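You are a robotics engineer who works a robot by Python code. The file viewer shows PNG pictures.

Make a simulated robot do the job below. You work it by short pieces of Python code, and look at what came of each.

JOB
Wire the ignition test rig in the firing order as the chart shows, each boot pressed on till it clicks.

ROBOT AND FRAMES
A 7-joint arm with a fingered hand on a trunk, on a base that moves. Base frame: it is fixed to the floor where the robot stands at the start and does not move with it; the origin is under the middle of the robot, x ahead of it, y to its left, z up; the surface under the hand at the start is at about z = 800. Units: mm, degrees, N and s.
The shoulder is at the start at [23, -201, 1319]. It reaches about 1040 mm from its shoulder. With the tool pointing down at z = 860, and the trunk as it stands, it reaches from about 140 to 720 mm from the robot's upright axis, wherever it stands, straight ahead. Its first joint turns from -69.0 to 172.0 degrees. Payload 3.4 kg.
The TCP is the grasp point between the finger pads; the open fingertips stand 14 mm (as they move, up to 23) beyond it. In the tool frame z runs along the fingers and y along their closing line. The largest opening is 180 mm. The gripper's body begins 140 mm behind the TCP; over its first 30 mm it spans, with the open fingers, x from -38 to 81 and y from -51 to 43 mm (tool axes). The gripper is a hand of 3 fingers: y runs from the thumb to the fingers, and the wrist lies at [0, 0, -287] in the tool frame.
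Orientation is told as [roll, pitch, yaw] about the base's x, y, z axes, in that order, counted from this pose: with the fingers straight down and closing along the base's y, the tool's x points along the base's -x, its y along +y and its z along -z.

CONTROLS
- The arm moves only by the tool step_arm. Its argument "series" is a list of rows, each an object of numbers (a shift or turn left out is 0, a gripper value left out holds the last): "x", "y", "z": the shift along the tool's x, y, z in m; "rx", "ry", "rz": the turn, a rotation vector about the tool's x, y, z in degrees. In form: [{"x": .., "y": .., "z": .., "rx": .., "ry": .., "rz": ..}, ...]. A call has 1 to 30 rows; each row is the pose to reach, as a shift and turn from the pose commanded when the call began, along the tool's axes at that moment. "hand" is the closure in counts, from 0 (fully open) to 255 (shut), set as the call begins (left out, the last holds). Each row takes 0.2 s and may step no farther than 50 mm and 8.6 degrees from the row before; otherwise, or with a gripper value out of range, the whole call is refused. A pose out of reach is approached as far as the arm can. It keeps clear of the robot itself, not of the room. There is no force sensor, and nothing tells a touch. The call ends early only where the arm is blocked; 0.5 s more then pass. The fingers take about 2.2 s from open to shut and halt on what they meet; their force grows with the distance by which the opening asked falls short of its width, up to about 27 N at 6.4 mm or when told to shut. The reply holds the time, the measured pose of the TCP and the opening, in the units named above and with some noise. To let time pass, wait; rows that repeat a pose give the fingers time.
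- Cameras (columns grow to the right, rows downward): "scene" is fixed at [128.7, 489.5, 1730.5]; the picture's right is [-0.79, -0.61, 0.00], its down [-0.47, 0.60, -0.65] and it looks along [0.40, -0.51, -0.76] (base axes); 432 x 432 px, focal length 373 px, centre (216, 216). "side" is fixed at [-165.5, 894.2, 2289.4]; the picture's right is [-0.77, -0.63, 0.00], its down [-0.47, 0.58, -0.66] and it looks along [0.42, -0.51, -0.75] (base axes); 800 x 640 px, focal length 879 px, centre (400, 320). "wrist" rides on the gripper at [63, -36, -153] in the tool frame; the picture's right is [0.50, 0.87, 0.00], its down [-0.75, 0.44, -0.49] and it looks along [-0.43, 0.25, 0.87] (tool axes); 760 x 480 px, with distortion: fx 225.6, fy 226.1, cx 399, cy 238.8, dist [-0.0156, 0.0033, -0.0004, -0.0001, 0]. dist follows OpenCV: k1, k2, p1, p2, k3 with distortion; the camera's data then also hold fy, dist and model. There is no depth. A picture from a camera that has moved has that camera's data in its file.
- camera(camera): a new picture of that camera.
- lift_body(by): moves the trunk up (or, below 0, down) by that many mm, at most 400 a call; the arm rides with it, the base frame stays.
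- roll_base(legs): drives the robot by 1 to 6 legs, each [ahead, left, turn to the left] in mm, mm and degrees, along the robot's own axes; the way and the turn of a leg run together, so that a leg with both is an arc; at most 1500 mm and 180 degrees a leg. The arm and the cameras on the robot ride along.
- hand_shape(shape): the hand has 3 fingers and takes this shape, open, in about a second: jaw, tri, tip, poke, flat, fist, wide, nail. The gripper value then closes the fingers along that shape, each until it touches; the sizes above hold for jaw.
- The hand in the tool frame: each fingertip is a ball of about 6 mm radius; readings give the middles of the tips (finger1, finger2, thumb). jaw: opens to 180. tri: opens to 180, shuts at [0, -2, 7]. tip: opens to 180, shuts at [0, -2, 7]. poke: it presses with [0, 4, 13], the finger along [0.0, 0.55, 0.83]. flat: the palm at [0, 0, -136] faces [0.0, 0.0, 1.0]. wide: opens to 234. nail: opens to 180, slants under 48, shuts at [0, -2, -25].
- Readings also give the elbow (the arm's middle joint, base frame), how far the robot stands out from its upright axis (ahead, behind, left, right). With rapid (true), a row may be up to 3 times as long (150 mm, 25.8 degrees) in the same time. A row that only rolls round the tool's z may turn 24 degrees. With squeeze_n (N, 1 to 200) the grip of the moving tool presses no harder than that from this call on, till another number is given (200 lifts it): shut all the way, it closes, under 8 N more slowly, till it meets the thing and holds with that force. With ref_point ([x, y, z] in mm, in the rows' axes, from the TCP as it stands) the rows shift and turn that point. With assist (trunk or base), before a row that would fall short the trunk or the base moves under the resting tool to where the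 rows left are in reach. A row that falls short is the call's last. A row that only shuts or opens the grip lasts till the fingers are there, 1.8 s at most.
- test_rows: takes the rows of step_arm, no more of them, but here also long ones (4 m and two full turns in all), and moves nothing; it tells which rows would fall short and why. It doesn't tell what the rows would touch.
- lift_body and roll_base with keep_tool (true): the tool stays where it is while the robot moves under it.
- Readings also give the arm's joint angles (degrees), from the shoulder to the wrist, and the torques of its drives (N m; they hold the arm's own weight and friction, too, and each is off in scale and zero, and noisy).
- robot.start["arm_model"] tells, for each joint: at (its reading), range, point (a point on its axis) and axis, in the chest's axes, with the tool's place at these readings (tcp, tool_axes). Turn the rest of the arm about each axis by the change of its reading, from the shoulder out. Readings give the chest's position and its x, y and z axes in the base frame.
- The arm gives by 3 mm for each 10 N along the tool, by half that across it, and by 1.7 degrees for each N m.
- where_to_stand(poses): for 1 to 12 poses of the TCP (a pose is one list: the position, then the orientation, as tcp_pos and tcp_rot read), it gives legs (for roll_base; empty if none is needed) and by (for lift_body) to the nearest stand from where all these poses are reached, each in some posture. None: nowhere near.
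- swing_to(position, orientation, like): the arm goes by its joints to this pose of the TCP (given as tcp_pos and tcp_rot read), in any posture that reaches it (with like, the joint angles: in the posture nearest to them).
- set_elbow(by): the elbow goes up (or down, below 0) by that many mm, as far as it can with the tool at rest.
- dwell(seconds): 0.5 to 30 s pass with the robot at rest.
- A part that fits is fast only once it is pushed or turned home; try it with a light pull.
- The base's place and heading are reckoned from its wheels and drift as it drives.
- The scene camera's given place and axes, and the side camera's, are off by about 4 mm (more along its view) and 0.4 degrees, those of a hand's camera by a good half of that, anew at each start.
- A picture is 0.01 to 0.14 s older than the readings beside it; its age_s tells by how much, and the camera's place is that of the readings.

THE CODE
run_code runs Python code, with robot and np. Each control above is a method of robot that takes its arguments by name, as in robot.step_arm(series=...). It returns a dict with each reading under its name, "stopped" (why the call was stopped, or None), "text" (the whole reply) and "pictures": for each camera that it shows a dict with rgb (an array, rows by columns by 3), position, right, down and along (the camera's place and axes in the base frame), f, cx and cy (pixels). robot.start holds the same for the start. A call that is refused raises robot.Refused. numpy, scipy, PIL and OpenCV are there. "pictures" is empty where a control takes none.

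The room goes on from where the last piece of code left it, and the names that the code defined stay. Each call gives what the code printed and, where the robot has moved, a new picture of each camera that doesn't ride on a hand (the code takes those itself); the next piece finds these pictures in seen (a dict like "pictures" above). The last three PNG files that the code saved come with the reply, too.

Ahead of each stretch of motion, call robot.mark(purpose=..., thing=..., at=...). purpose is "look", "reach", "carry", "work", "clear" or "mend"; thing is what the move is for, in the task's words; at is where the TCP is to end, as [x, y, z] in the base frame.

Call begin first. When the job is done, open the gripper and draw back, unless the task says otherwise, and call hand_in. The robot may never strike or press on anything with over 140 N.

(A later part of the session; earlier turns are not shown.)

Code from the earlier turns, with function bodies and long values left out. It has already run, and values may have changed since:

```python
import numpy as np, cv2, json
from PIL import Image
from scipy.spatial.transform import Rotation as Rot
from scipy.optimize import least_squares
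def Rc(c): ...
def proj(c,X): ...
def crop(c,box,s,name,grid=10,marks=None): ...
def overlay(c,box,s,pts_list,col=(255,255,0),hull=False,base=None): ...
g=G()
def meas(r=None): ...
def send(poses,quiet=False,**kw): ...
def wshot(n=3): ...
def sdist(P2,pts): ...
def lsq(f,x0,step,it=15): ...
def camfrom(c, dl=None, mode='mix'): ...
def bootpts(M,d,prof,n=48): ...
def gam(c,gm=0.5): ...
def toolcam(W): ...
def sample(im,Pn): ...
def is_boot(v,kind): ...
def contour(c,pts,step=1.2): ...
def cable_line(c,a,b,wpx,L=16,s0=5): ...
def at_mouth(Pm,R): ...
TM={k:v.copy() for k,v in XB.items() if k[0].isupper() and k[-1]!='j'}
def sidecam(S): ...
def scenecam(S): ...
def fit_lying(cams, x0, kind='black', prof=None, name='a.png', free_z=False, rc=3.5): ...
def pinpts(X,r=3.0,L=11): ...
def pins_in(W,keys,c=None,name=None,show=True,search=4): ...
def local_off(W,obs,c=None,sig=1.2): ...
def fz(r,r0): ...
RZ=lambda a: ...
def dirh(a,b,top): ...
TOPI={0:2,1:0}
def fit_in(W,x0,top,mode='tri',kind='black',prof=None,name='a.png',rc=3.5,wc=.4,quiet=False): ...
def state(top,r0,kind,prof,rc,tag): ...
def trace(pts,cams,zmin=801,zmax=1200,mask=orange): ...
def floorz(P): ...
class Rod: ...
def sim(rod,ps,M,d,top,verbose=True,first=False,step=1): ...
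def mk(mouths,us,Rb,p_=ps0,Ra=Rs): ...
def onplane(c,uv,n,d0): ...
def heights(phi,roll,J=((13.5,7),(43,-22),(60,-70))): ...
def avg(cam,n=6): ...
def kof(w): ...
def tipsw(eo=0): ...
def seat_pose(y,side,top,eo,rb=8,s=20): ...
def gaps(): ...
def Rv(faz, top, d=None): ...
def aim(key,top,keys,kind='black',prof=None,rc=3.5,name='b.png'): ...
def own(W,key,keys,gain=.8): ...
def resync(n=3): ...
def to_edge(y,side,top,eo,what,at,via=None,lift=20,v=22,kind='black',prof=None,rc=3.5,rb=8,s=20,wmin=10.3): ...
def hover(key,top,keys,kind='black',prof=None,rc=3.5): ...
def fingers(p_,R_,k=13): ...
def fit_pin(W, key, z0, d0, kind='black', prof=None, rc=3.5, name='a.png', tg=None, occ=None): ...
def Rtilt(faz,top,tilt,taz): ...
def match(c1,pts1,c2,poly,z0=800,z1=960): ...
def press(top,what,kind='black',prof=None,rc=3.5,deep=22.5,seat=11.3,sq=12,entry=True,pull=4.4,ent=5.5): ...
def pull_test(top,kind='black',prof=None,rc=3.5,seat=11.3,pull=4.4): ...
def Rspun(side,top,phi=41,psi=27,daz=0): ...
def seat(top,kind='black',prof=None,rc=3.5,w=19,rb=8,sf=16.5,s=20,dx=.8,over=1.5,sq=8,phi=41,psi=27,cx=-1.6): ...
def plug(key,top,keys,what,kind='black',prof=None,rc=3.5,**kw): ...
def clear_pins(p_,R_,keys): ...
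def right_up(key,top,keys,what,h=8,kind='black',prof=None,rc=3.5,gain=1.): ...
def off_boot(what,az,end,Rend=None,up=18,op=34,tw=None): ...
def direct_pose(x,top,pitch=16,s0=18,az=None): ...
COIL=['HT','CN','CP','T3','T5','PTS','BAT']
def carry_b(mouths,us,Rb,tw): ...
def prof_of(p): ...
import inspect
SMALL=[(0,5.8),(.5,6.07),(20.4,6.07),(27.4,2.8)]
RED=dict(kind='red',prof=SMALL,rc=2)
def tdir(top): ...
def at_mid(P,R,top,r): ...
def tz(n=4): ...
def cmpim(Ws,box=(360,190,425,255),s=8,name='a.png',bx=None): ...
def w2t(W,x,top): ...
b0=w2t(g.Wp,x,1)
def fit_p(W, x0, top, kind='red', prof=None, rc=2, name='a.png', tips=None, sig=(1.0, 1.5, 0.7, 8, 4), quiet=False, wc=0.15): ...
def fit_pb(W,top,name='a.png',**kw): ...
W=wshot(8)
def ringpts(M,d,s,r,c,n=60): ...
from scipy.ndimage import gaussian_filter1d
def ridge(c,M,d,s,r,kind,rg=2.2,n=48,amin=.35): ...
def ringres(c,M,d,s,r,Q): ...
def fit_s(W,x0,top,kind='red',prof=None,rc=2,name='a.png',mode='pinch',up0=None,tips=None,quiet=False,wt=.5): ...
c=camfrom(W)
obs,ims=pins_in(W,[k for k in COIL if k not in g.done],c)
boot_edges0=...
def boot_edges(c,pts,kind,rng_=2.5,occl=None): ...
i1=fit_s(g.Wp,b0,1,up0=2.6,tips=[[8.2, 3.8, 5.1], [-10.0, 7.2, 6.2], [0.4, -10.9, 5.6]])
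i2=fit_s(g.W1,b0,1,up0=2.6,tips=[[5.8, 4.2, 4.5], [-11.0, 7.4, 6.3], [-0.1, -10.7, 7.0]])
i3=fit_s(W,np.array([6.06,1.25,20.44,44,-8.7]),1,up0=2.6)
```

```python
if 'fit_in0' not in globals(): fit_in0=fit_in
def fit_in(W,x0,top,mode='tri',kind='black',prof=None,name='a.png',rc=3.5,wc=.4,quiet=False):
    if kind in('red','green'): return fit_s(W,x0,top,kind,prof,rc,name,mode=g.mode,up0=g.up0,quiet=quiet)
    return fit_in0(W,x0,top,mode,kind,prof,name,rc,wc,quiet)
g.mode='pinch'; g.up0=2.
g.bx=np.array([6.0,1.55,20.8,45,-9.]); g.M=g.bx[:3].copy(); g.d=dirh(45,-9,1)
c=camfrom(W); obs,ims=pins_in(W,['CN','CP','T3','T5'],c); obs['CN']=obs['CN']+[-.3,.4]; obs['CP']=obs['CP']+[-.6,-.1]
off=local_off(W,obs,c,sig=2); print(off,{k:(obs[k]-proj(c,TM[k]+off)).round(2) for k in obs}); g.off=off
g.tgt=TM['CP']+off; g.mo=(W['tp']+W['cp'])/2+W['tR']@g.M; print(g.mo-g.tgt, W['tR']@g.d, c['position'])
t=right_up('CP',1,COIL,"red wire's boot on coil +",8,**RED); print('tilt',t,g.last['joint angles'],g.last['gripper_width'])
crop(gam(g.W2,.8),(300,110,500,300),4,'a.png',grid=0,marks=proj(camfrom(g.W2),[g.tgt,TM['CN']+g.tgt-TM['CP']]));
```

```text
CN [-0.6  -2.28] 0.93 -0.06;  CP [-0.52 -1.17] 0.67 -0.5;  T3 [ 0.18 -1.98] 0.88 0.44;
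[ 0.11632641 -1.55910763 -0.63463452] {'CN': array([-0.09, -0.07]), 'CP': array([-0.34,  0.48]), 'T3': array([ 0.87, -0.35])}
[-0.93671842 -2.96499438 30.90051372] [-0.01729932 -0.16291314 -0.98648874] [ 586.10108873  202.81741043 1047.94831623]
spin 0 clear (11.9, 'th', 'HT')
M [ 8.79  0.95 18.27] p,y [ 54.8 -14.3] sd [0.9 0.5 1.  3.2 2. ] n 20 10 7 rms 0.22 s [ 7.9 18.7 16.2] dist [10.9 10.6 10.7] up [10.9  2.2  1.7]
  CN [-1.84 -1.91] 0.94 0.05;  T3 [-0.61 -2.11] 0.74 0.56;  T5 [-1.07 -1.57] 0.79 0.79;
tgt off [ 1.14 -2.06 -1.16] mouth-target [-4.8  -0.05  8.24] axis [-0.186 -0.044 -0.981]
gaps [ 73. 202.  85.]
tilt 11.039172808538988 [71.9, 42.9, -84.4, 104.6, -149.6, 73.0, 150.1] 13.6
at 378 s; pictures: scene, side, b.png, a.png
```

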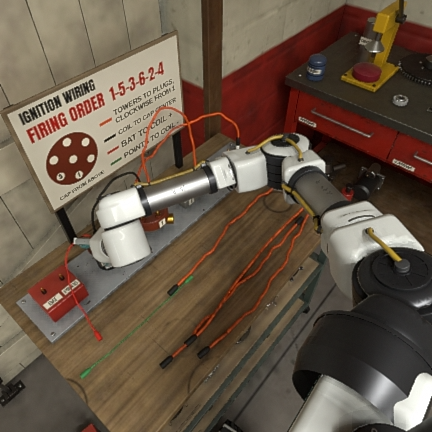

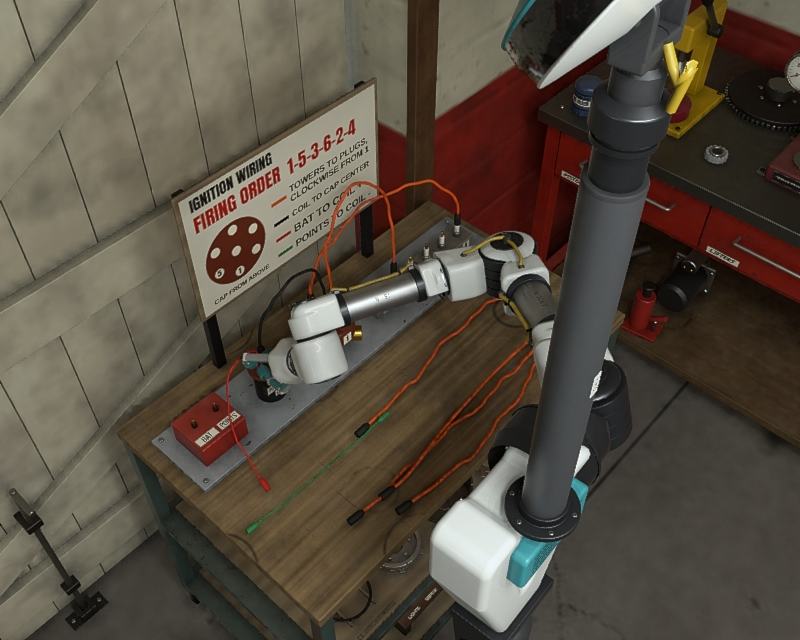

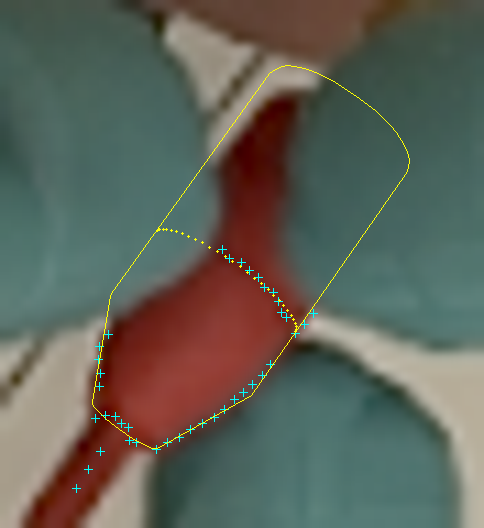

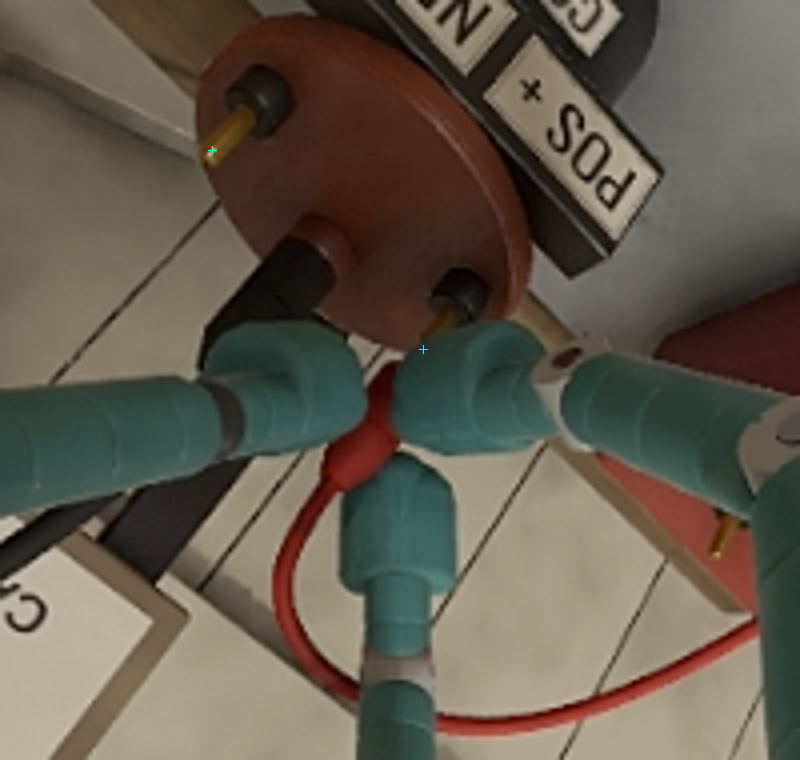

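```python
print(g.W2['rgb'][200:208,393:399].reshape(8,-1))
def is_boot(v,kind):
    r,g_,b=v[...,0],v[...,1],v[...,2]
    if kind=='red': return (r>1.9*g_)&(r>12)
    if kind=='green': return (g_>1.3*r)&(g_>1.25*b)
    return (np.abs(r-g_)<7+.08*r)&(np.abs(r-b)<9+.15*r)&(r<105)&(g_<r+3)
W=wshot(8); g.W2=W
i0=fit_s(g.W,np.array([6.0,1.55,20.8,45,-9.]),1,up0=2)
for u0 in (1,3): fit_s(W,np.array([6.0,1.55,20.8,45,-9.]),1,up0=u0)
i1=fit_s(W,np.array([6.0,1.55,20.8,45,-9.]),1,up0=2)
Image.fromarray(np.hstack([i0,i1])).save('a.png')
```

```text
[[ 53  45  31 114 105  90 122 109  95  95  78  66  53  34  24  41  24  15]
 [110 101  87 125 112  99  86  68  57  31   7   0  25   0   0  21   2   0]
 [123 112  98 106  89  77  31   7   0  29   0   0  28   1   0  22   4   1]
 [111  96  84  48  27  19  29   1   0  33   3   0  28   2   0  23   9   5]
 [ 56  37  28  27   0   0  33   3   1  32   2   0  26   3   1  23  13   9]
 [ 25   1   0  29   0   0  32   2   0  31   3   1  25   4   2  26  20  16]
 [ 27   1   0  30   0   0  31   1   0  30   2   1  26   7   4  27  23  20]
 [ 33   4   2  32   0   0  33   2   0  33   3   1  25   5   2  28  25  21]]
M [ 5.39  1.35 20.93] p,y [43.3 -8.5] sd [0.3 0.2 0.6 1.3 0.6] n 26 12 5 rms 0.22 s [ 9.5 17.4 16.9] dist [13.  10.6 11. ] up [13.   2.9  1.9]
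M [ 6.07  1.82 19.97] p,y [46.1 -7.5] sd [0.4 0.1 0.6 1.5 0.7] n 29 11 5 rms 0.26 s [ 8.8 17.  16.9] dist [12.2 10.7 10.7] up [12.1  2.4  1.5]
M [ 5.92  2.   20.86] p,y [46.9 -8.1] sd [0.6 0.1 0.7 2.1 1. ] n 31 11 6 rms 0.23 s [ 9.2 17.6 17.3] dist [13.  10.5 11.4] up [13.   3.3  2.4]
M [ 5.95  1.88 20.35] p,y [46.2 -7.7] sd [0.4 0.1 0.6 1.5 0.7] n 30 11 4 rms 0.25 s [ 9.  17.2 17.1] dist [12.5 10.6 11. ] up [12.5  2.8  1.9]
at 378 s; pictures: a.png
```

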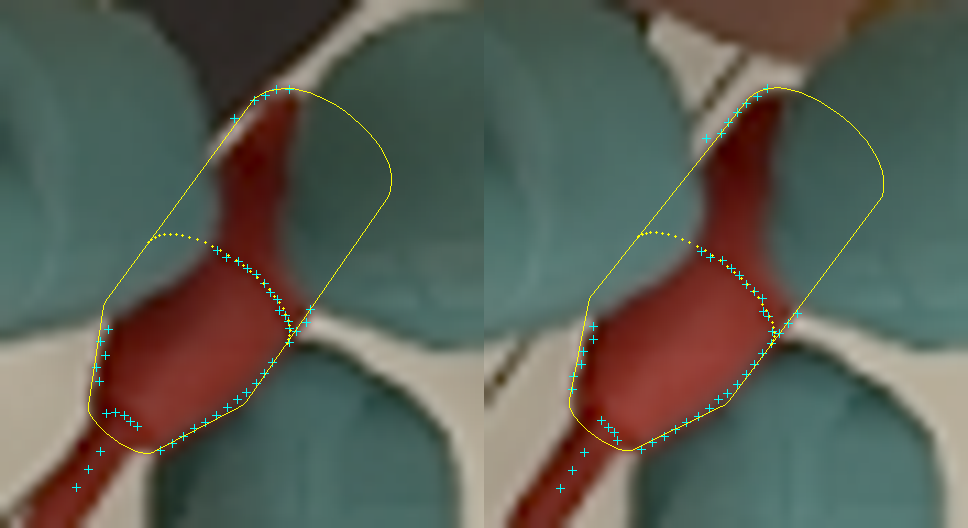

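```python
c=camfrom(W); obs,ims=pins_in(W,['CN','T3','T5','PTS'],c); off=local_off(W,obs,c,sig=2); print(off,{k:(obs[k]-proj(c,TM[k]+off)).round(2) for k in obs})
g.tgt=TM['CP']+off; g.mo=(W['tp']+W['cp'])/2+W['tR']@g.M; print(g.mo-g.tgt, W['tR']@g.d, (W['tp']-W['cp']).round(1))
def pinov(c,k,off,h=16,s=14):
    q=proj(c,TM[k]+off-[0,0,7]); box=[int(q[0])-h,int(q[1])-h,int(q[0])+h,int(q[1])+h]
    return overlay(c,box,s,[pinpts(TM[k]+off,2.1,9),bootpts(TM[k]+off-[0,0,9.5],[0,0,1.],[(0,5.5),(7,5.5)])],hull=True,base=crop(gam(c,.6),box,s,None,grid=0))
Image.fromarray(np.hstack([pinov(c,'CN',off),pinov(c,'CP',off),pinov(c,'PTS',off)])).save('a.png')
```

```text
CN [-1.88 -1.85] 0.91 0.06;  T3 [-0.61 -2.12] 0.74 0.56;  T5 [-1.05 -1.59] 0.77 0.81;
[ 1.11220197 -2.03610619 -1.14001634] {'CN': array([-0.31,  0.24]), 'T3': array([ 0.26, -0.54]), 'T5': array([0.01, 0.04])}
[-1.36544001  1.16642397  8.50293189] [-0.01396104  0.02533242 -0.99958159] [-0.5 -0.1  1. ]
at 378 s; pictures: a.png
```

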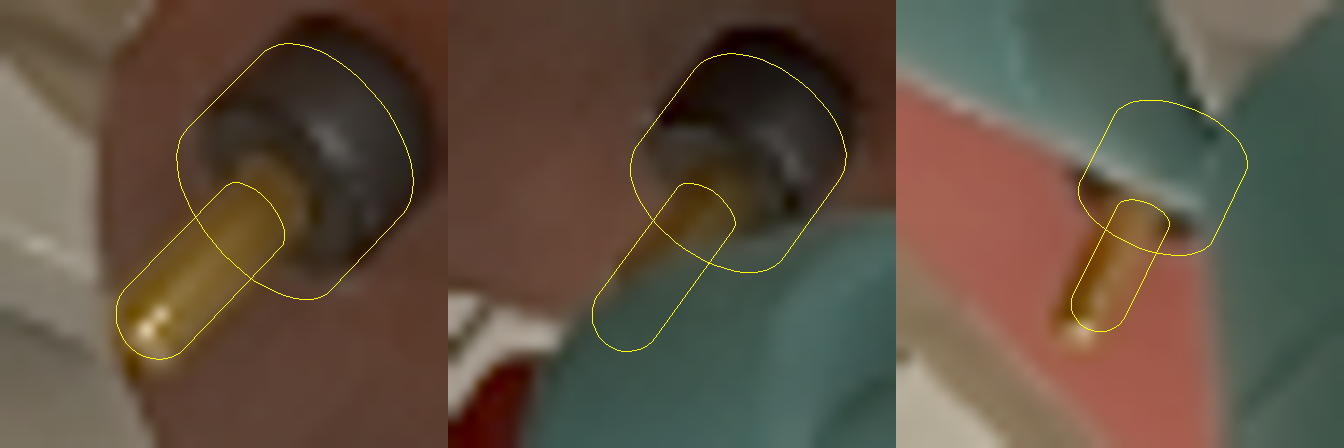

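```python
def enter(top,what,kind,prof,rc,ent=5.5,seat=11.3):
    g.ims=[]; v=g.R@g.d; ax=np.cross(v,[0,0,-1.]); an=np.arcsin(np.linalg.norm(ax)); ax/=np.linalg.norm(ax); Ra_=g.R; Rq=lambda u:Rot.from_rotvec(ax*an*u).as_matrix()@Ra_
    T=g.p+g.R@g.M+(g.tgt-g.mo); h=g.mo[2]-g.tgt[2]; g.RA=Rq(1); g.pA=T-g.RA@g.M
    robot.mark(purpose="work",thing=what,at=list((g.pA-[0,0,seat]).round()))
    zs=(h*.72,h*.4,5.5,3.5) if h>16 else (max(h*.5+2.5,5),4.5,3.5)
    send([at_mouth(T+[0,0,z],Rq(min(1,(i+1)/2))) for i,z in enumerate(zs)],quiet=True); g.r0=g.last
    send([(g.pA-[0,0,z],g.RA) for z in (-1.2,.8,ent/2,ent)],quiet=True); F,mo=state(top,g.r0,kind,prof,rc,'in'); Image.fromarray(np.hstack(g.ims)).save('a.png'); return F,mo
F,mo=enter(1,"red wire's boot on coil +",ent=4.5,**RED); print(g.last['fingertips'])
W=wshot(3); crop(gam(W,.7),(340,160,460,260),7,'b.png',grid=0,marks=proj(camfrom(W),[g.tgt]));
```

```text
in err [-0.3  0.5  1.4] F [-0.6  0.2  1.3] mouth [ 3.5  0.2 -3. ] M [ 3.2  1.1 22.6] [42. -4.] w 10.7 rms 0.33 21
[[9.4, 4.7, 7.6], [-10.2, 7.4, 6.7], [-0.4, -10.9, 7.0]]
at 381 s; pictures: scene, side, a.png, b.png
```

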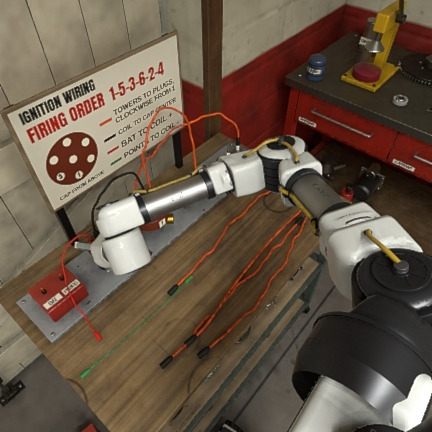

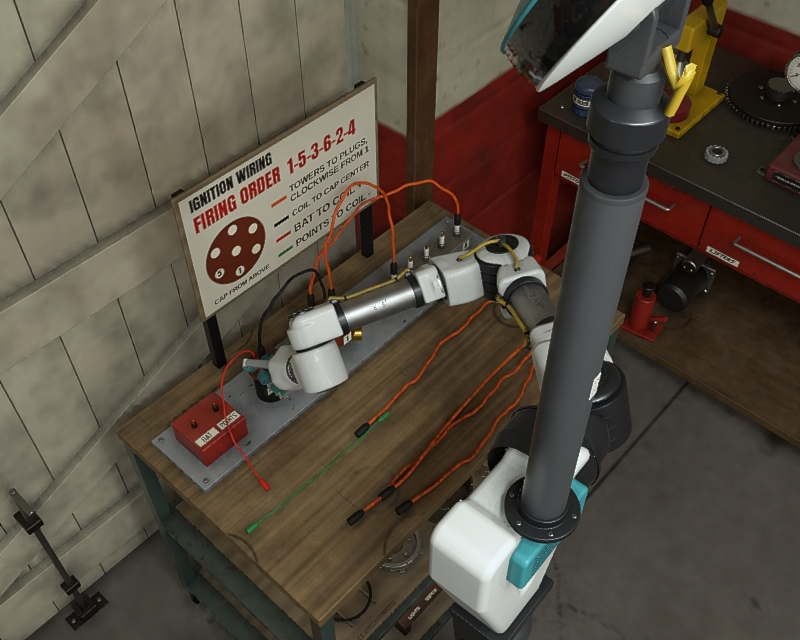

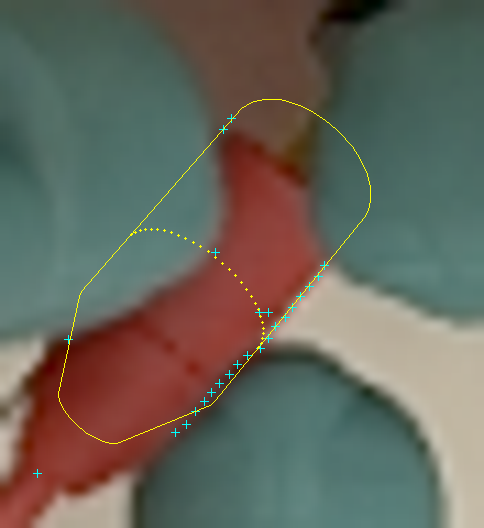

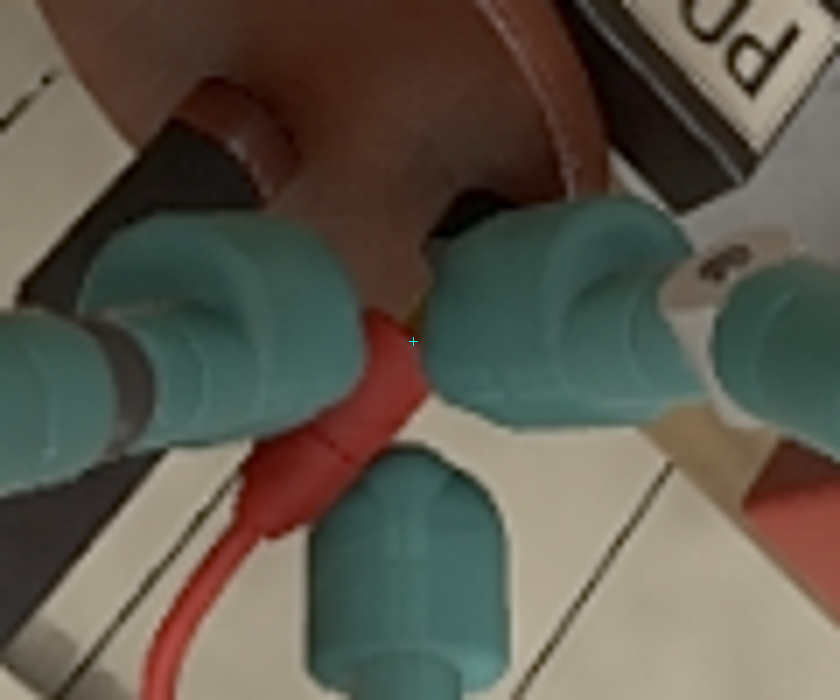

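```python
W=wshot(8); g.W3=W; ct=toolcam(W); tp=np.array(g.last['fingertips']); print(tp)
res=[]
for p0_ in (50,60,70):
    # start from tail and mouth marks
    def ff(x):
        M,d=x[:3],dirh(x[3],x[4],1); ds=np.linalg.norm(np.cross(tp-M,d),axis=1)
        return np.r_[proj(ct,M-d*27.4)-[375.8,234.6],proj(ct,M)-[397.5,210.0],(ds[1]-ds[2]),(x[3]-p0_)*.5]
    x0=least_squares(ff,np.array([2,1,15,p0_,-5.])).x; print(x0.round(1))
    res.append(fit_s(W,x0,1,up0=2,name=None))
Image.fromarray(np.hstack(res)).save('a.png')
c=camfrom(W); obs,ims=pins_in(W,['CN','T3','T5','PTS'],c); off=local_off(W,obs,c,sig=2); print(off)
q=proj(c,TM['CP']+off); box=(368,185,418,245)
im=overlay(c,box,14,[pinpts(TM['CP']+off,2.1,11)],hull=True,base=crop(gam(c,.55),box,14,None)); Image.fromarray(im).save('b.png')
```

```text
[[  9.4   4.7   7.6]
 [-10.2   7.4   6.7]
 [ -0.4 -10.9   7. ]]
[ 1.1  0.7 18.2 50.  -5.8]
M [ 0.12 -0.3  19.44] p,y [44.3 -5.1] sd [0.3 0.2 0.6 1.9 0.9] n 43 2 3 rms 0.39 s [ 1.1 13.7 12.1] dist [15.8 11.9 11. ] up [15.8  5.3  4.6]
[ 2.1  0.5 17.2 59.7 -9.9]
M [ 4.44 -0.78 14.97] p,y [ 72.1 -16.8] sd [0.4 0.2 0.7 1.6 0.7] n 42 12 5 rms 0.32 s [-3.6 14.4  8.9] dist [ 9.8 11.9 10.5] up [9.2 5.2 4.7]
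[  2.6   0.2  16.   70.1 -14.2]
M [ 4.2  -0.72 15.2 ] p,y [ 70.4 -16.1] sd [0.4 0.2 0.7 1.7 0.8] n 41 12 6 rms 0.31 s [-3.5 14.3  9.1] dist [10.1 11.9 10.5] up [9.6 5.2 4.7]
  CN [-2.63 -3.13] 0.91 0.01;  T3 [-2.22 -3.12] 0.88 0.53;  T5 [-3.1  -3.26] 0.89 0.95;  PTS [-3.65 -0.58] 0.58 0.11;
[ 0.84279767 -2.98530602 -0.74145466]
at 381 s; pictures: a.png, b.png
```

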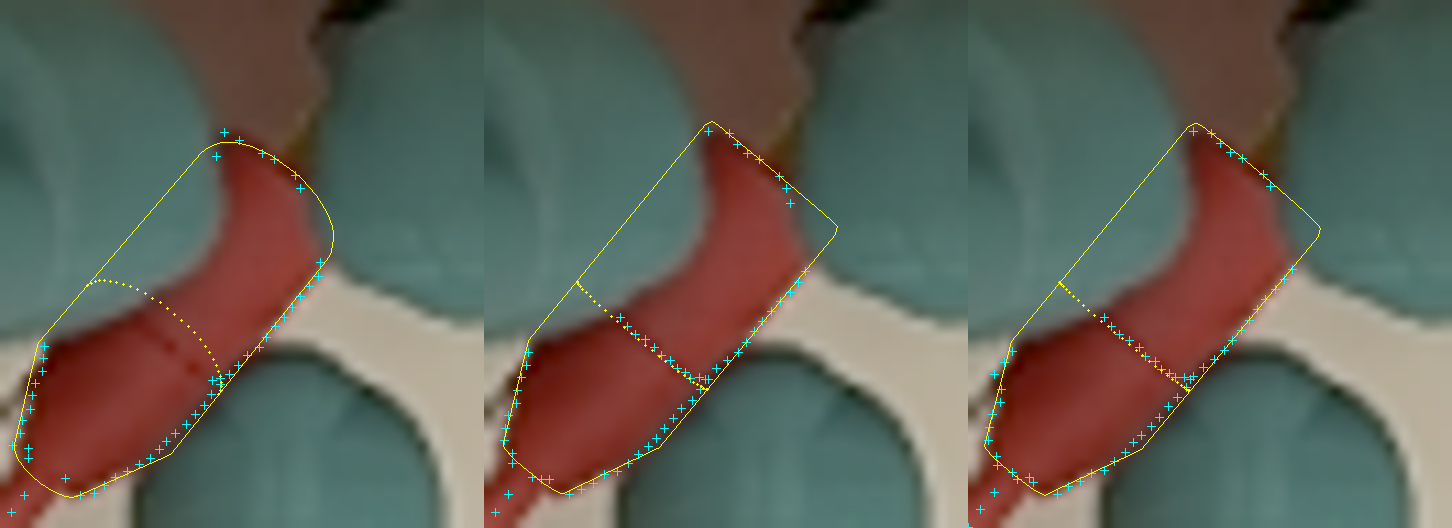

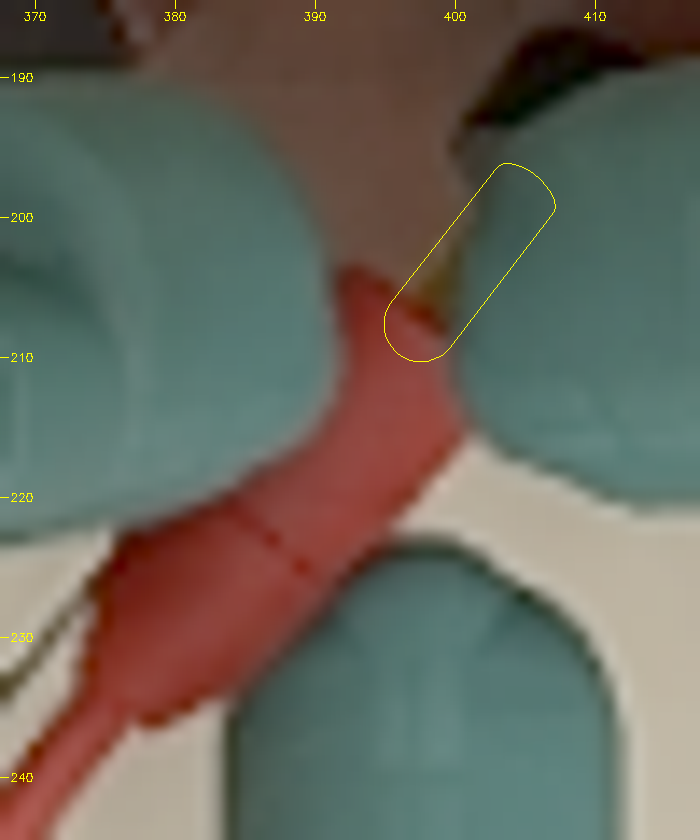

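```python
for u0,x0 in ((2,[4.3,-.75,15,71,-16]),(5,[4.3,-.75,15,71,-16])):
    fit_s(W,np.array(x0,float),1,up0=u0,name=None)
    ct=toolcam(W); A=Rc(c)@Rc(ct).T; mo=np.array(c['position'])+A@(g.M-np.array(ct['position'])); dw=A@g.d; tg=TM['CP']+off
    print('mouth-pin',(mo-tg).round(1),'axis',dw.round(2),'pin in boot: depth',round(float((mo-tg)@dw),1),'radial',((tg-mo)-dw*((tg-mo)@dw)).round(1))
ray_=(tg-c['position'])/np.linalg.norm(tg-c['position']); print('ray',ray_.round(2), 'old tgt',g.tgt.round(1),'new',tg.round(1),(W['tp']-W['cp']).round(1))
pm,Rm=meas(); print((pm+np.array(g.last['fingertips'])@Rm.T-tg).round(1))
S=avg('side',8); cs=sidecam(S); Sc=avg('scene',8); cc=scenecam(Sc); q=proj(cs,tg); q2=proj(cc,tg)
a=overlay(cs,(q[0]-25,q[1]-30,q[0]+25,q[1]+20),12,[bootpts(mo,dw,SMALL)],hull=True,base=crop(gam(cs,.7),(q[0]-25,q[1]-30,q[0]+25,q[1]+20),12,None)); b=crop(gam(cc,.7),(q2[0]-20,q2[1]-20,q2[0]+20,q2[1]+20),15,None,marks=[q2])
Image.fromarray(np.hstack([a,b])).save('a.png')
```

```text
M [ 3.79 -0.56 15.75] p,y [ 68.5 -14.9] sd [0.4 0.2 0.7 1.8 0.8] n 42 12 6 rms 0.33 s [-3.4 14.1  9.3] dist [10.7 11.9 10.7] up [10.3  5.4  4.9]
mouth-pin [-1.2 -0.   0.5] axis [-0.39 -0.02 -0.92] pin in boot: depth -0.0 radial [ 1.2  0.  -0.5]
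M [ 3.26 -0.3  17.18] p,y [ 68.5 -15.2] sd [0.4 0.2 0.7 1.7 0.8] n 41 12 5 rms 0.27 s [-3.3 14.2  9.3] dist [12.  12.2 12. ] up [11.8  6.9  6.4]
mouth-pin [ 0.2  0.2 -0.1] axis [-0.39 -0.02 -0.92] pin in boot: depth 0.0 radial [-0.2 -0.2  0.1]
ray [ 0.88  0.13 -0.46] old tgt [745.2 217.3 921. ] new [744.9 216.4 921.4] [-0.3  0.5  1.4]
[[-11.5   5.1   1.7]
 [  1.3  12.1  15.1]
 [ -4.1  -7.8  12.6]]
at 381 s; pictures: a.png
```

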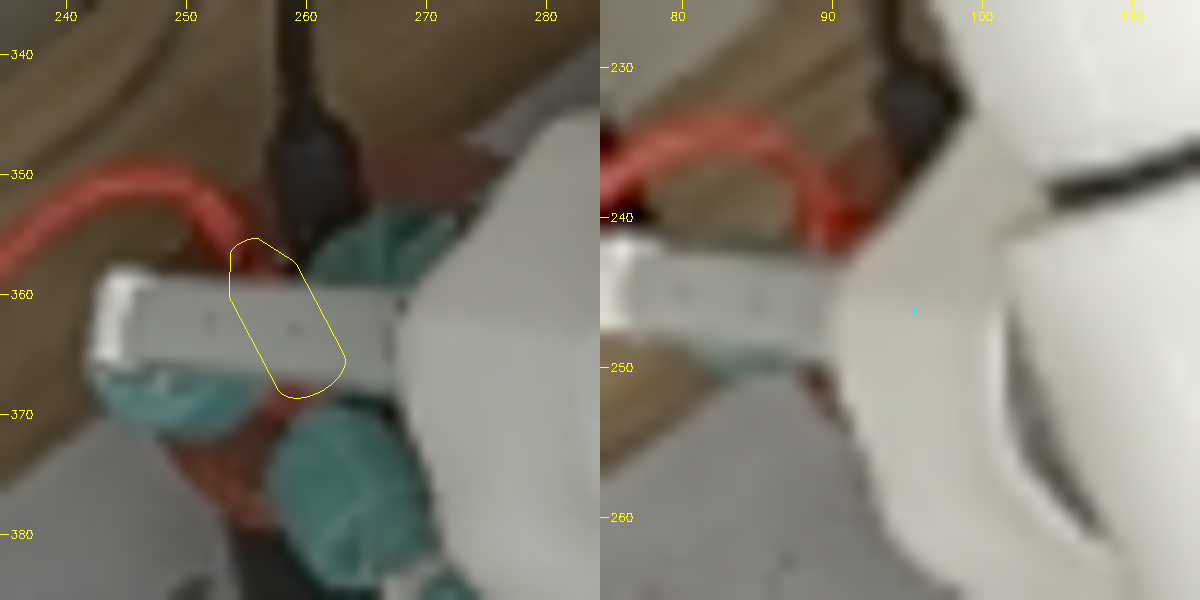

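```python
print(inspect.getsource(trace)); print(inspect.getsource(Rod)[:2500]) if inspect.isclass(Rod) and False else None
a=crop(gam(cs,.7),(190,320,330,510),6,None,grid=20); b=crop(gam(cc,.7),(40,215,135,350),8,None,grid=20)
H=max(a.shape[0],b.shape[0]); pad=lambda im:np.pad(im,((0,H-im.shape[0]),(0,0),(0,0)))
Image.fromarray(np.hstack([pad(a),pad(b)])).save('a.png'); crop(gam(c,.7),(300,130,760,400),3,'b.png',grid=20);
```

```text
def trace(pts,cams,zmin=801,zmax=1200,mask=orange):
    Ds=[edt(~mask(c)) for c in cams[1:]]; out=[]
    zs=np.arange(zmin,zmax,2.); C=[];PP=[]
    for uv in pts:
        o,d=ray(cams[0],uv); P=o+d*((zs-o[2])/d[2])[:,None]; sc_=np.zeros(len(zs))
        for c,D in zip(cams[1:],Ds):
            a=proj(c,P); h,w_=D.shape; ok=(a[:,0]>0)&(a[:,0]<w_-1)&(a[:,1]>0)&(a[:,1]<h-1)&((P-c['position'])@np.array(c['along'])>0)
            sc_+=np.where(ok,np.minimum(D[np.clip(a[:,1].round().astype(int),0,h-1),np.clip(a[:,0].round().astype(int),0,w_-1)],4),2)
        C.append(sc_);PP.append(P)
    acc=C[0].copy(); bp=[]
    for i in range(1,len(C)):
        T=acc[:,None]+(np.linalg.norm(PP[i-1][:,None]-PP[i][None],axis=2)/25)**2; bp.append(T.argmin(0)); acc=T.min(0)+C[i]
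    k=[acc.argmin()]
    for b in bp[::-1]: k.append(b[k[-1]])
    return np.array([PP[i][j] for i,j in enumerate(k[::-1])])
at 381 s; pictures: a.png, b.png
```

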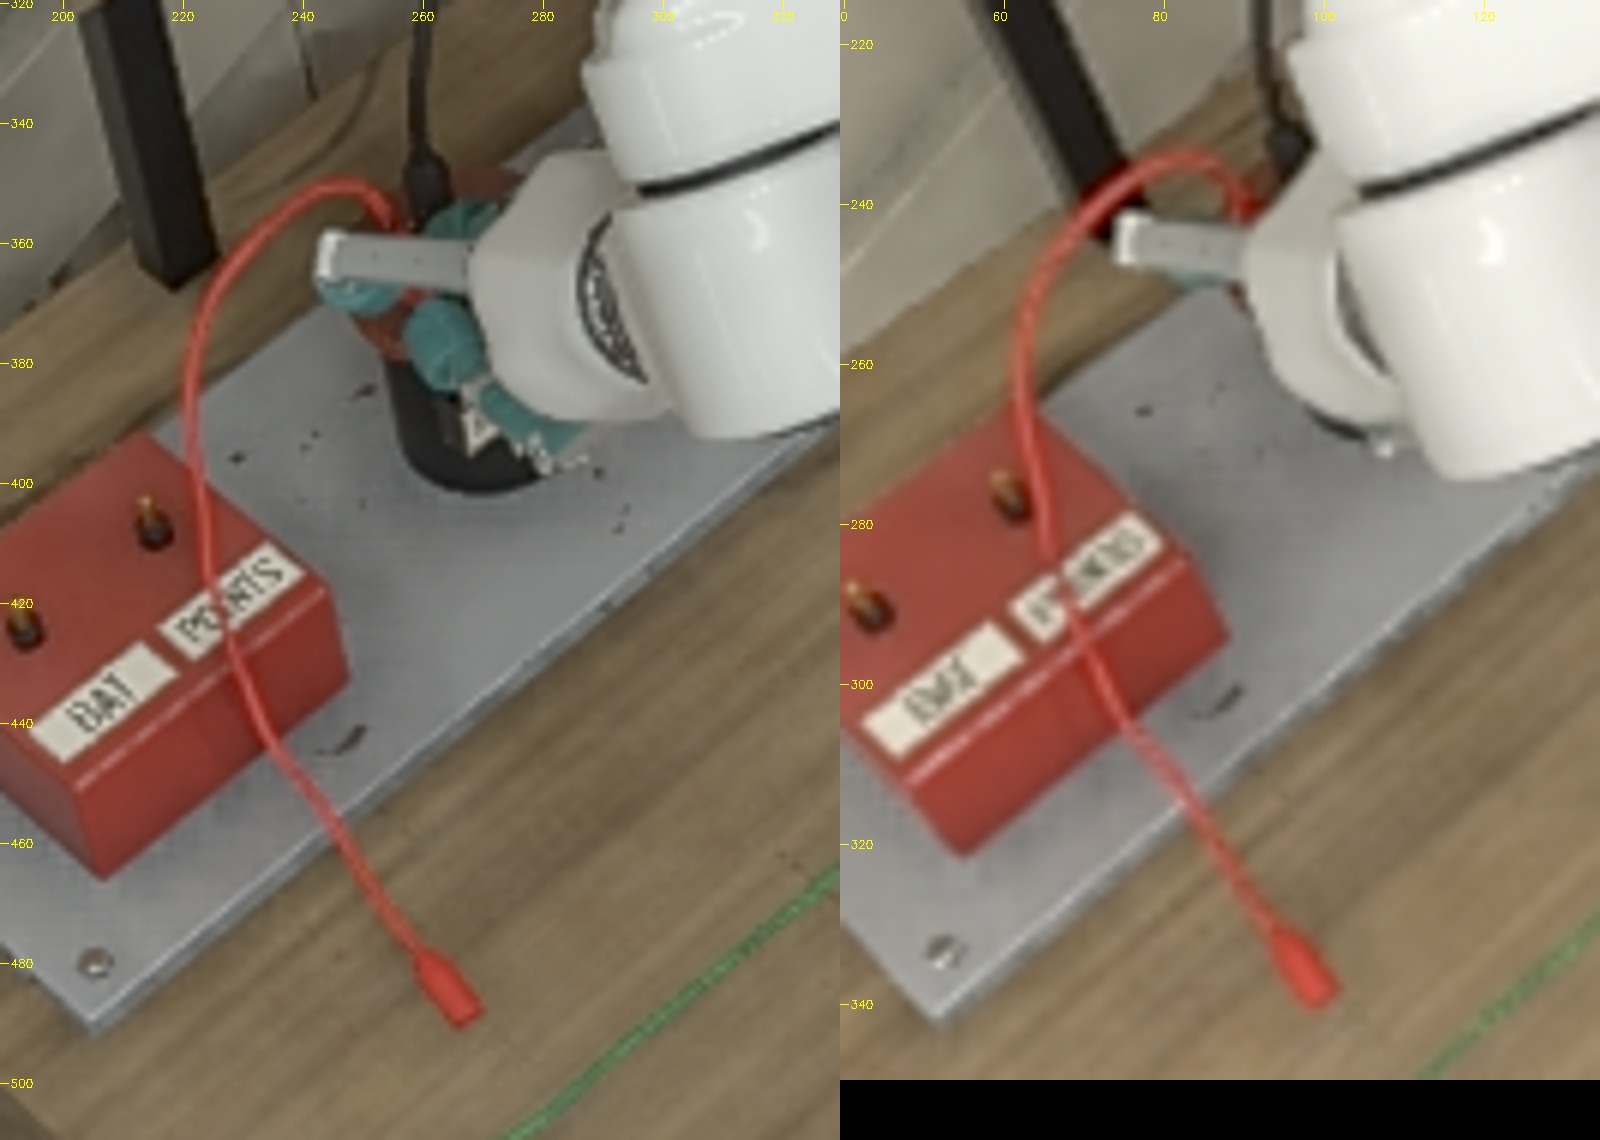

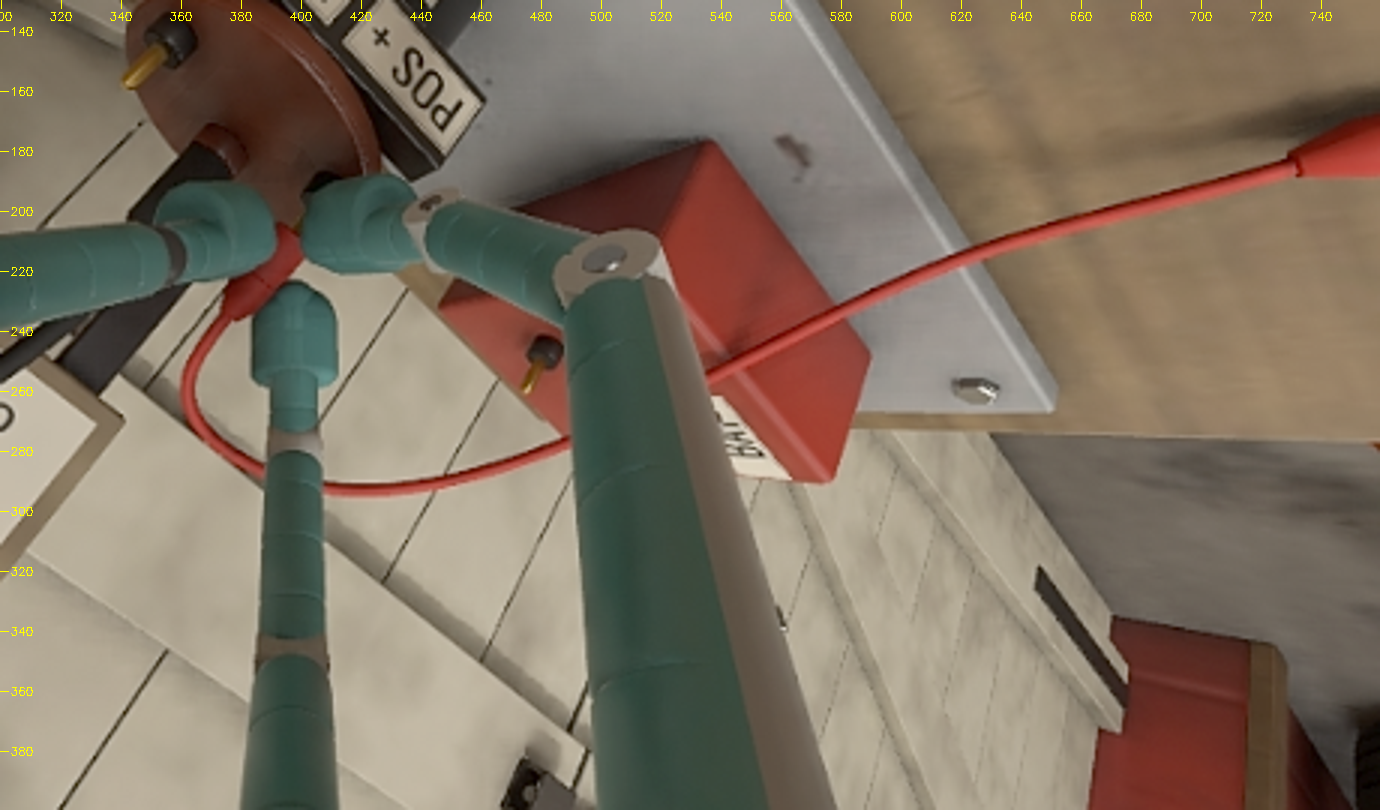

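```python
robot.mark(purpose="mend",thing="red wire's boot on coil +",at=list((g.p+[-5,0,-1]).round()))
p0=g.p.copy(); r0=g.last
send([(p0+np.array(v_),g.R) for v_ in ((-1.2,0,.1),(-3.2,0,-.3),(-5.2,0,-1.2))],quiet=True); F=fz(g.last,r0)
W=wshot(5); g.W4=W; print(F.round(1),g.last['fingertips'],g.last['gripper_width'],(W['tp']-W['cp']).round(1))
c=camfrom(W); obs,ims=pins_in(W,['CN','T3','T5','PTS'],c); off=local_off(W,obs,c,sig=2); print(off)
box=(358,180,428,250)
im=overlay(c,box,12,[pinpts(TM['CP']+off,2.1,11)],hull=True,base=crop(gam(c,.55),box,12,None)); Image.fromarray(im).save('b.png')
```

```text
[ 1.1  0.  -1.7] [[11.1, 5.8, 7.2], [-11.0, 6.3, 8.2], [-0.1, -13.1, 6.7]] 12.5 [0.2 0.1 1.1]
  CN [-3.49 -2.46] 0.97 0.01;  T3 [-2.39 -3.04] 0.87 0.52;  T5 [-2.94 -3.43] 0.92 0.9;
[ 0.72829349 -2.97419544 -0.64061203]
at 383 s; pictures: scene, side, b.png
```

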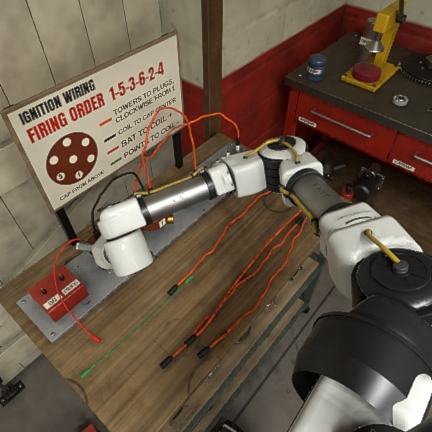

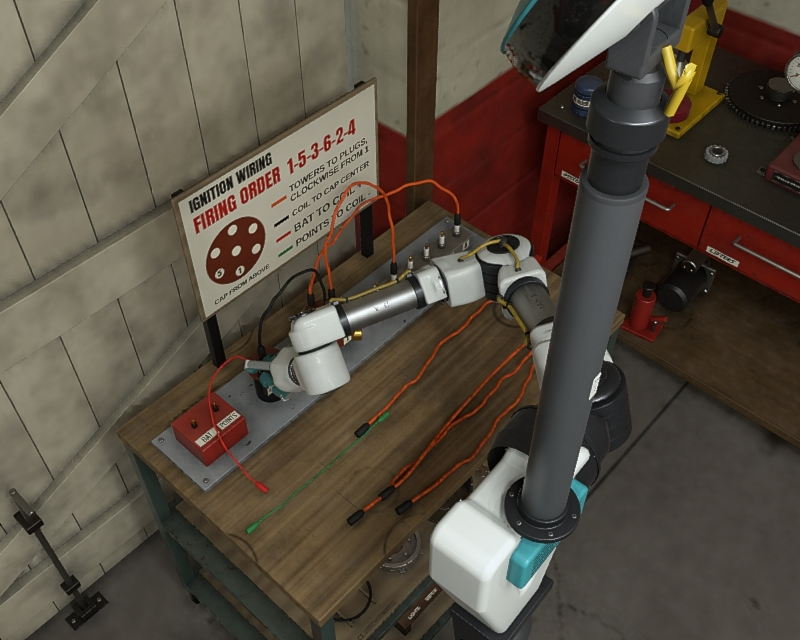

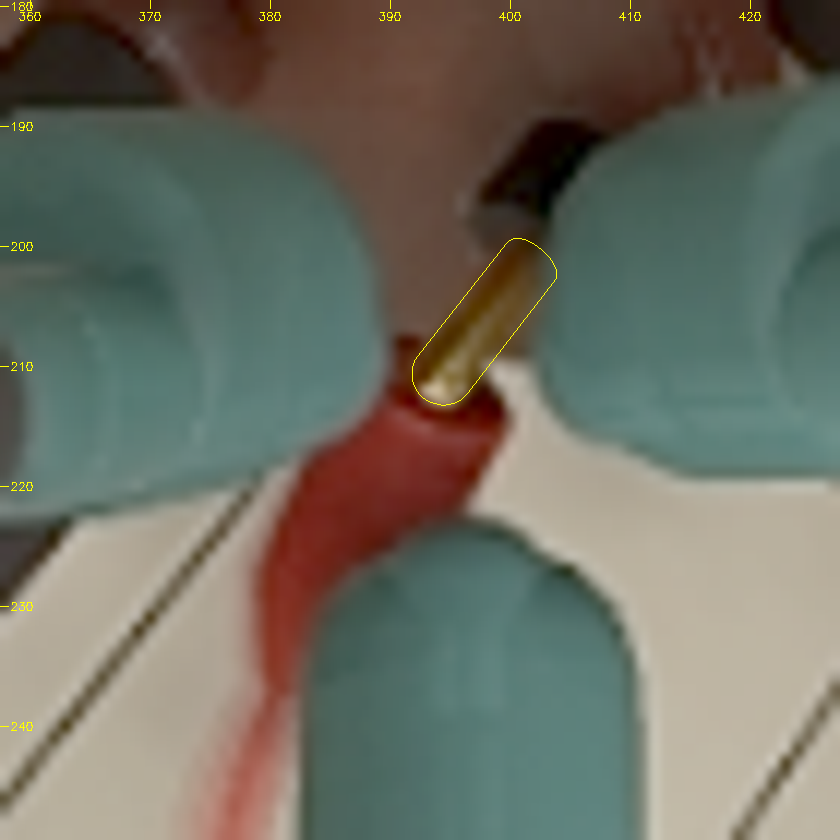

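```python
W=wshot(3); c=camfrom(W); S=avg('side',4); cs=sidecam(S); Sc=avg('scene',4); cc=scenecam(Sc)
a=crop(gam(cs,.7),(170,320,330,510),6,None,grid=20); b=crop(gam(cc,.7),(30,215,135,350),8,None,grid=20)
H=max(a.shape[0],b.shape[0]); pad=lambda im:np.pad(im,((0,H-im.shape[0]),(0,0),(0,0)))
Image.fromarray(np.hstack([pad(a),pad(b)])).save('a.png'); crop(gam(c,.7),(300,130,760,400),3,'b.png',grid=20); crop(gam(c,.6),(358,180,428,250),12,'c.png');
```

```text
at 383 s; pictures: a.png, b.png, c.png
```

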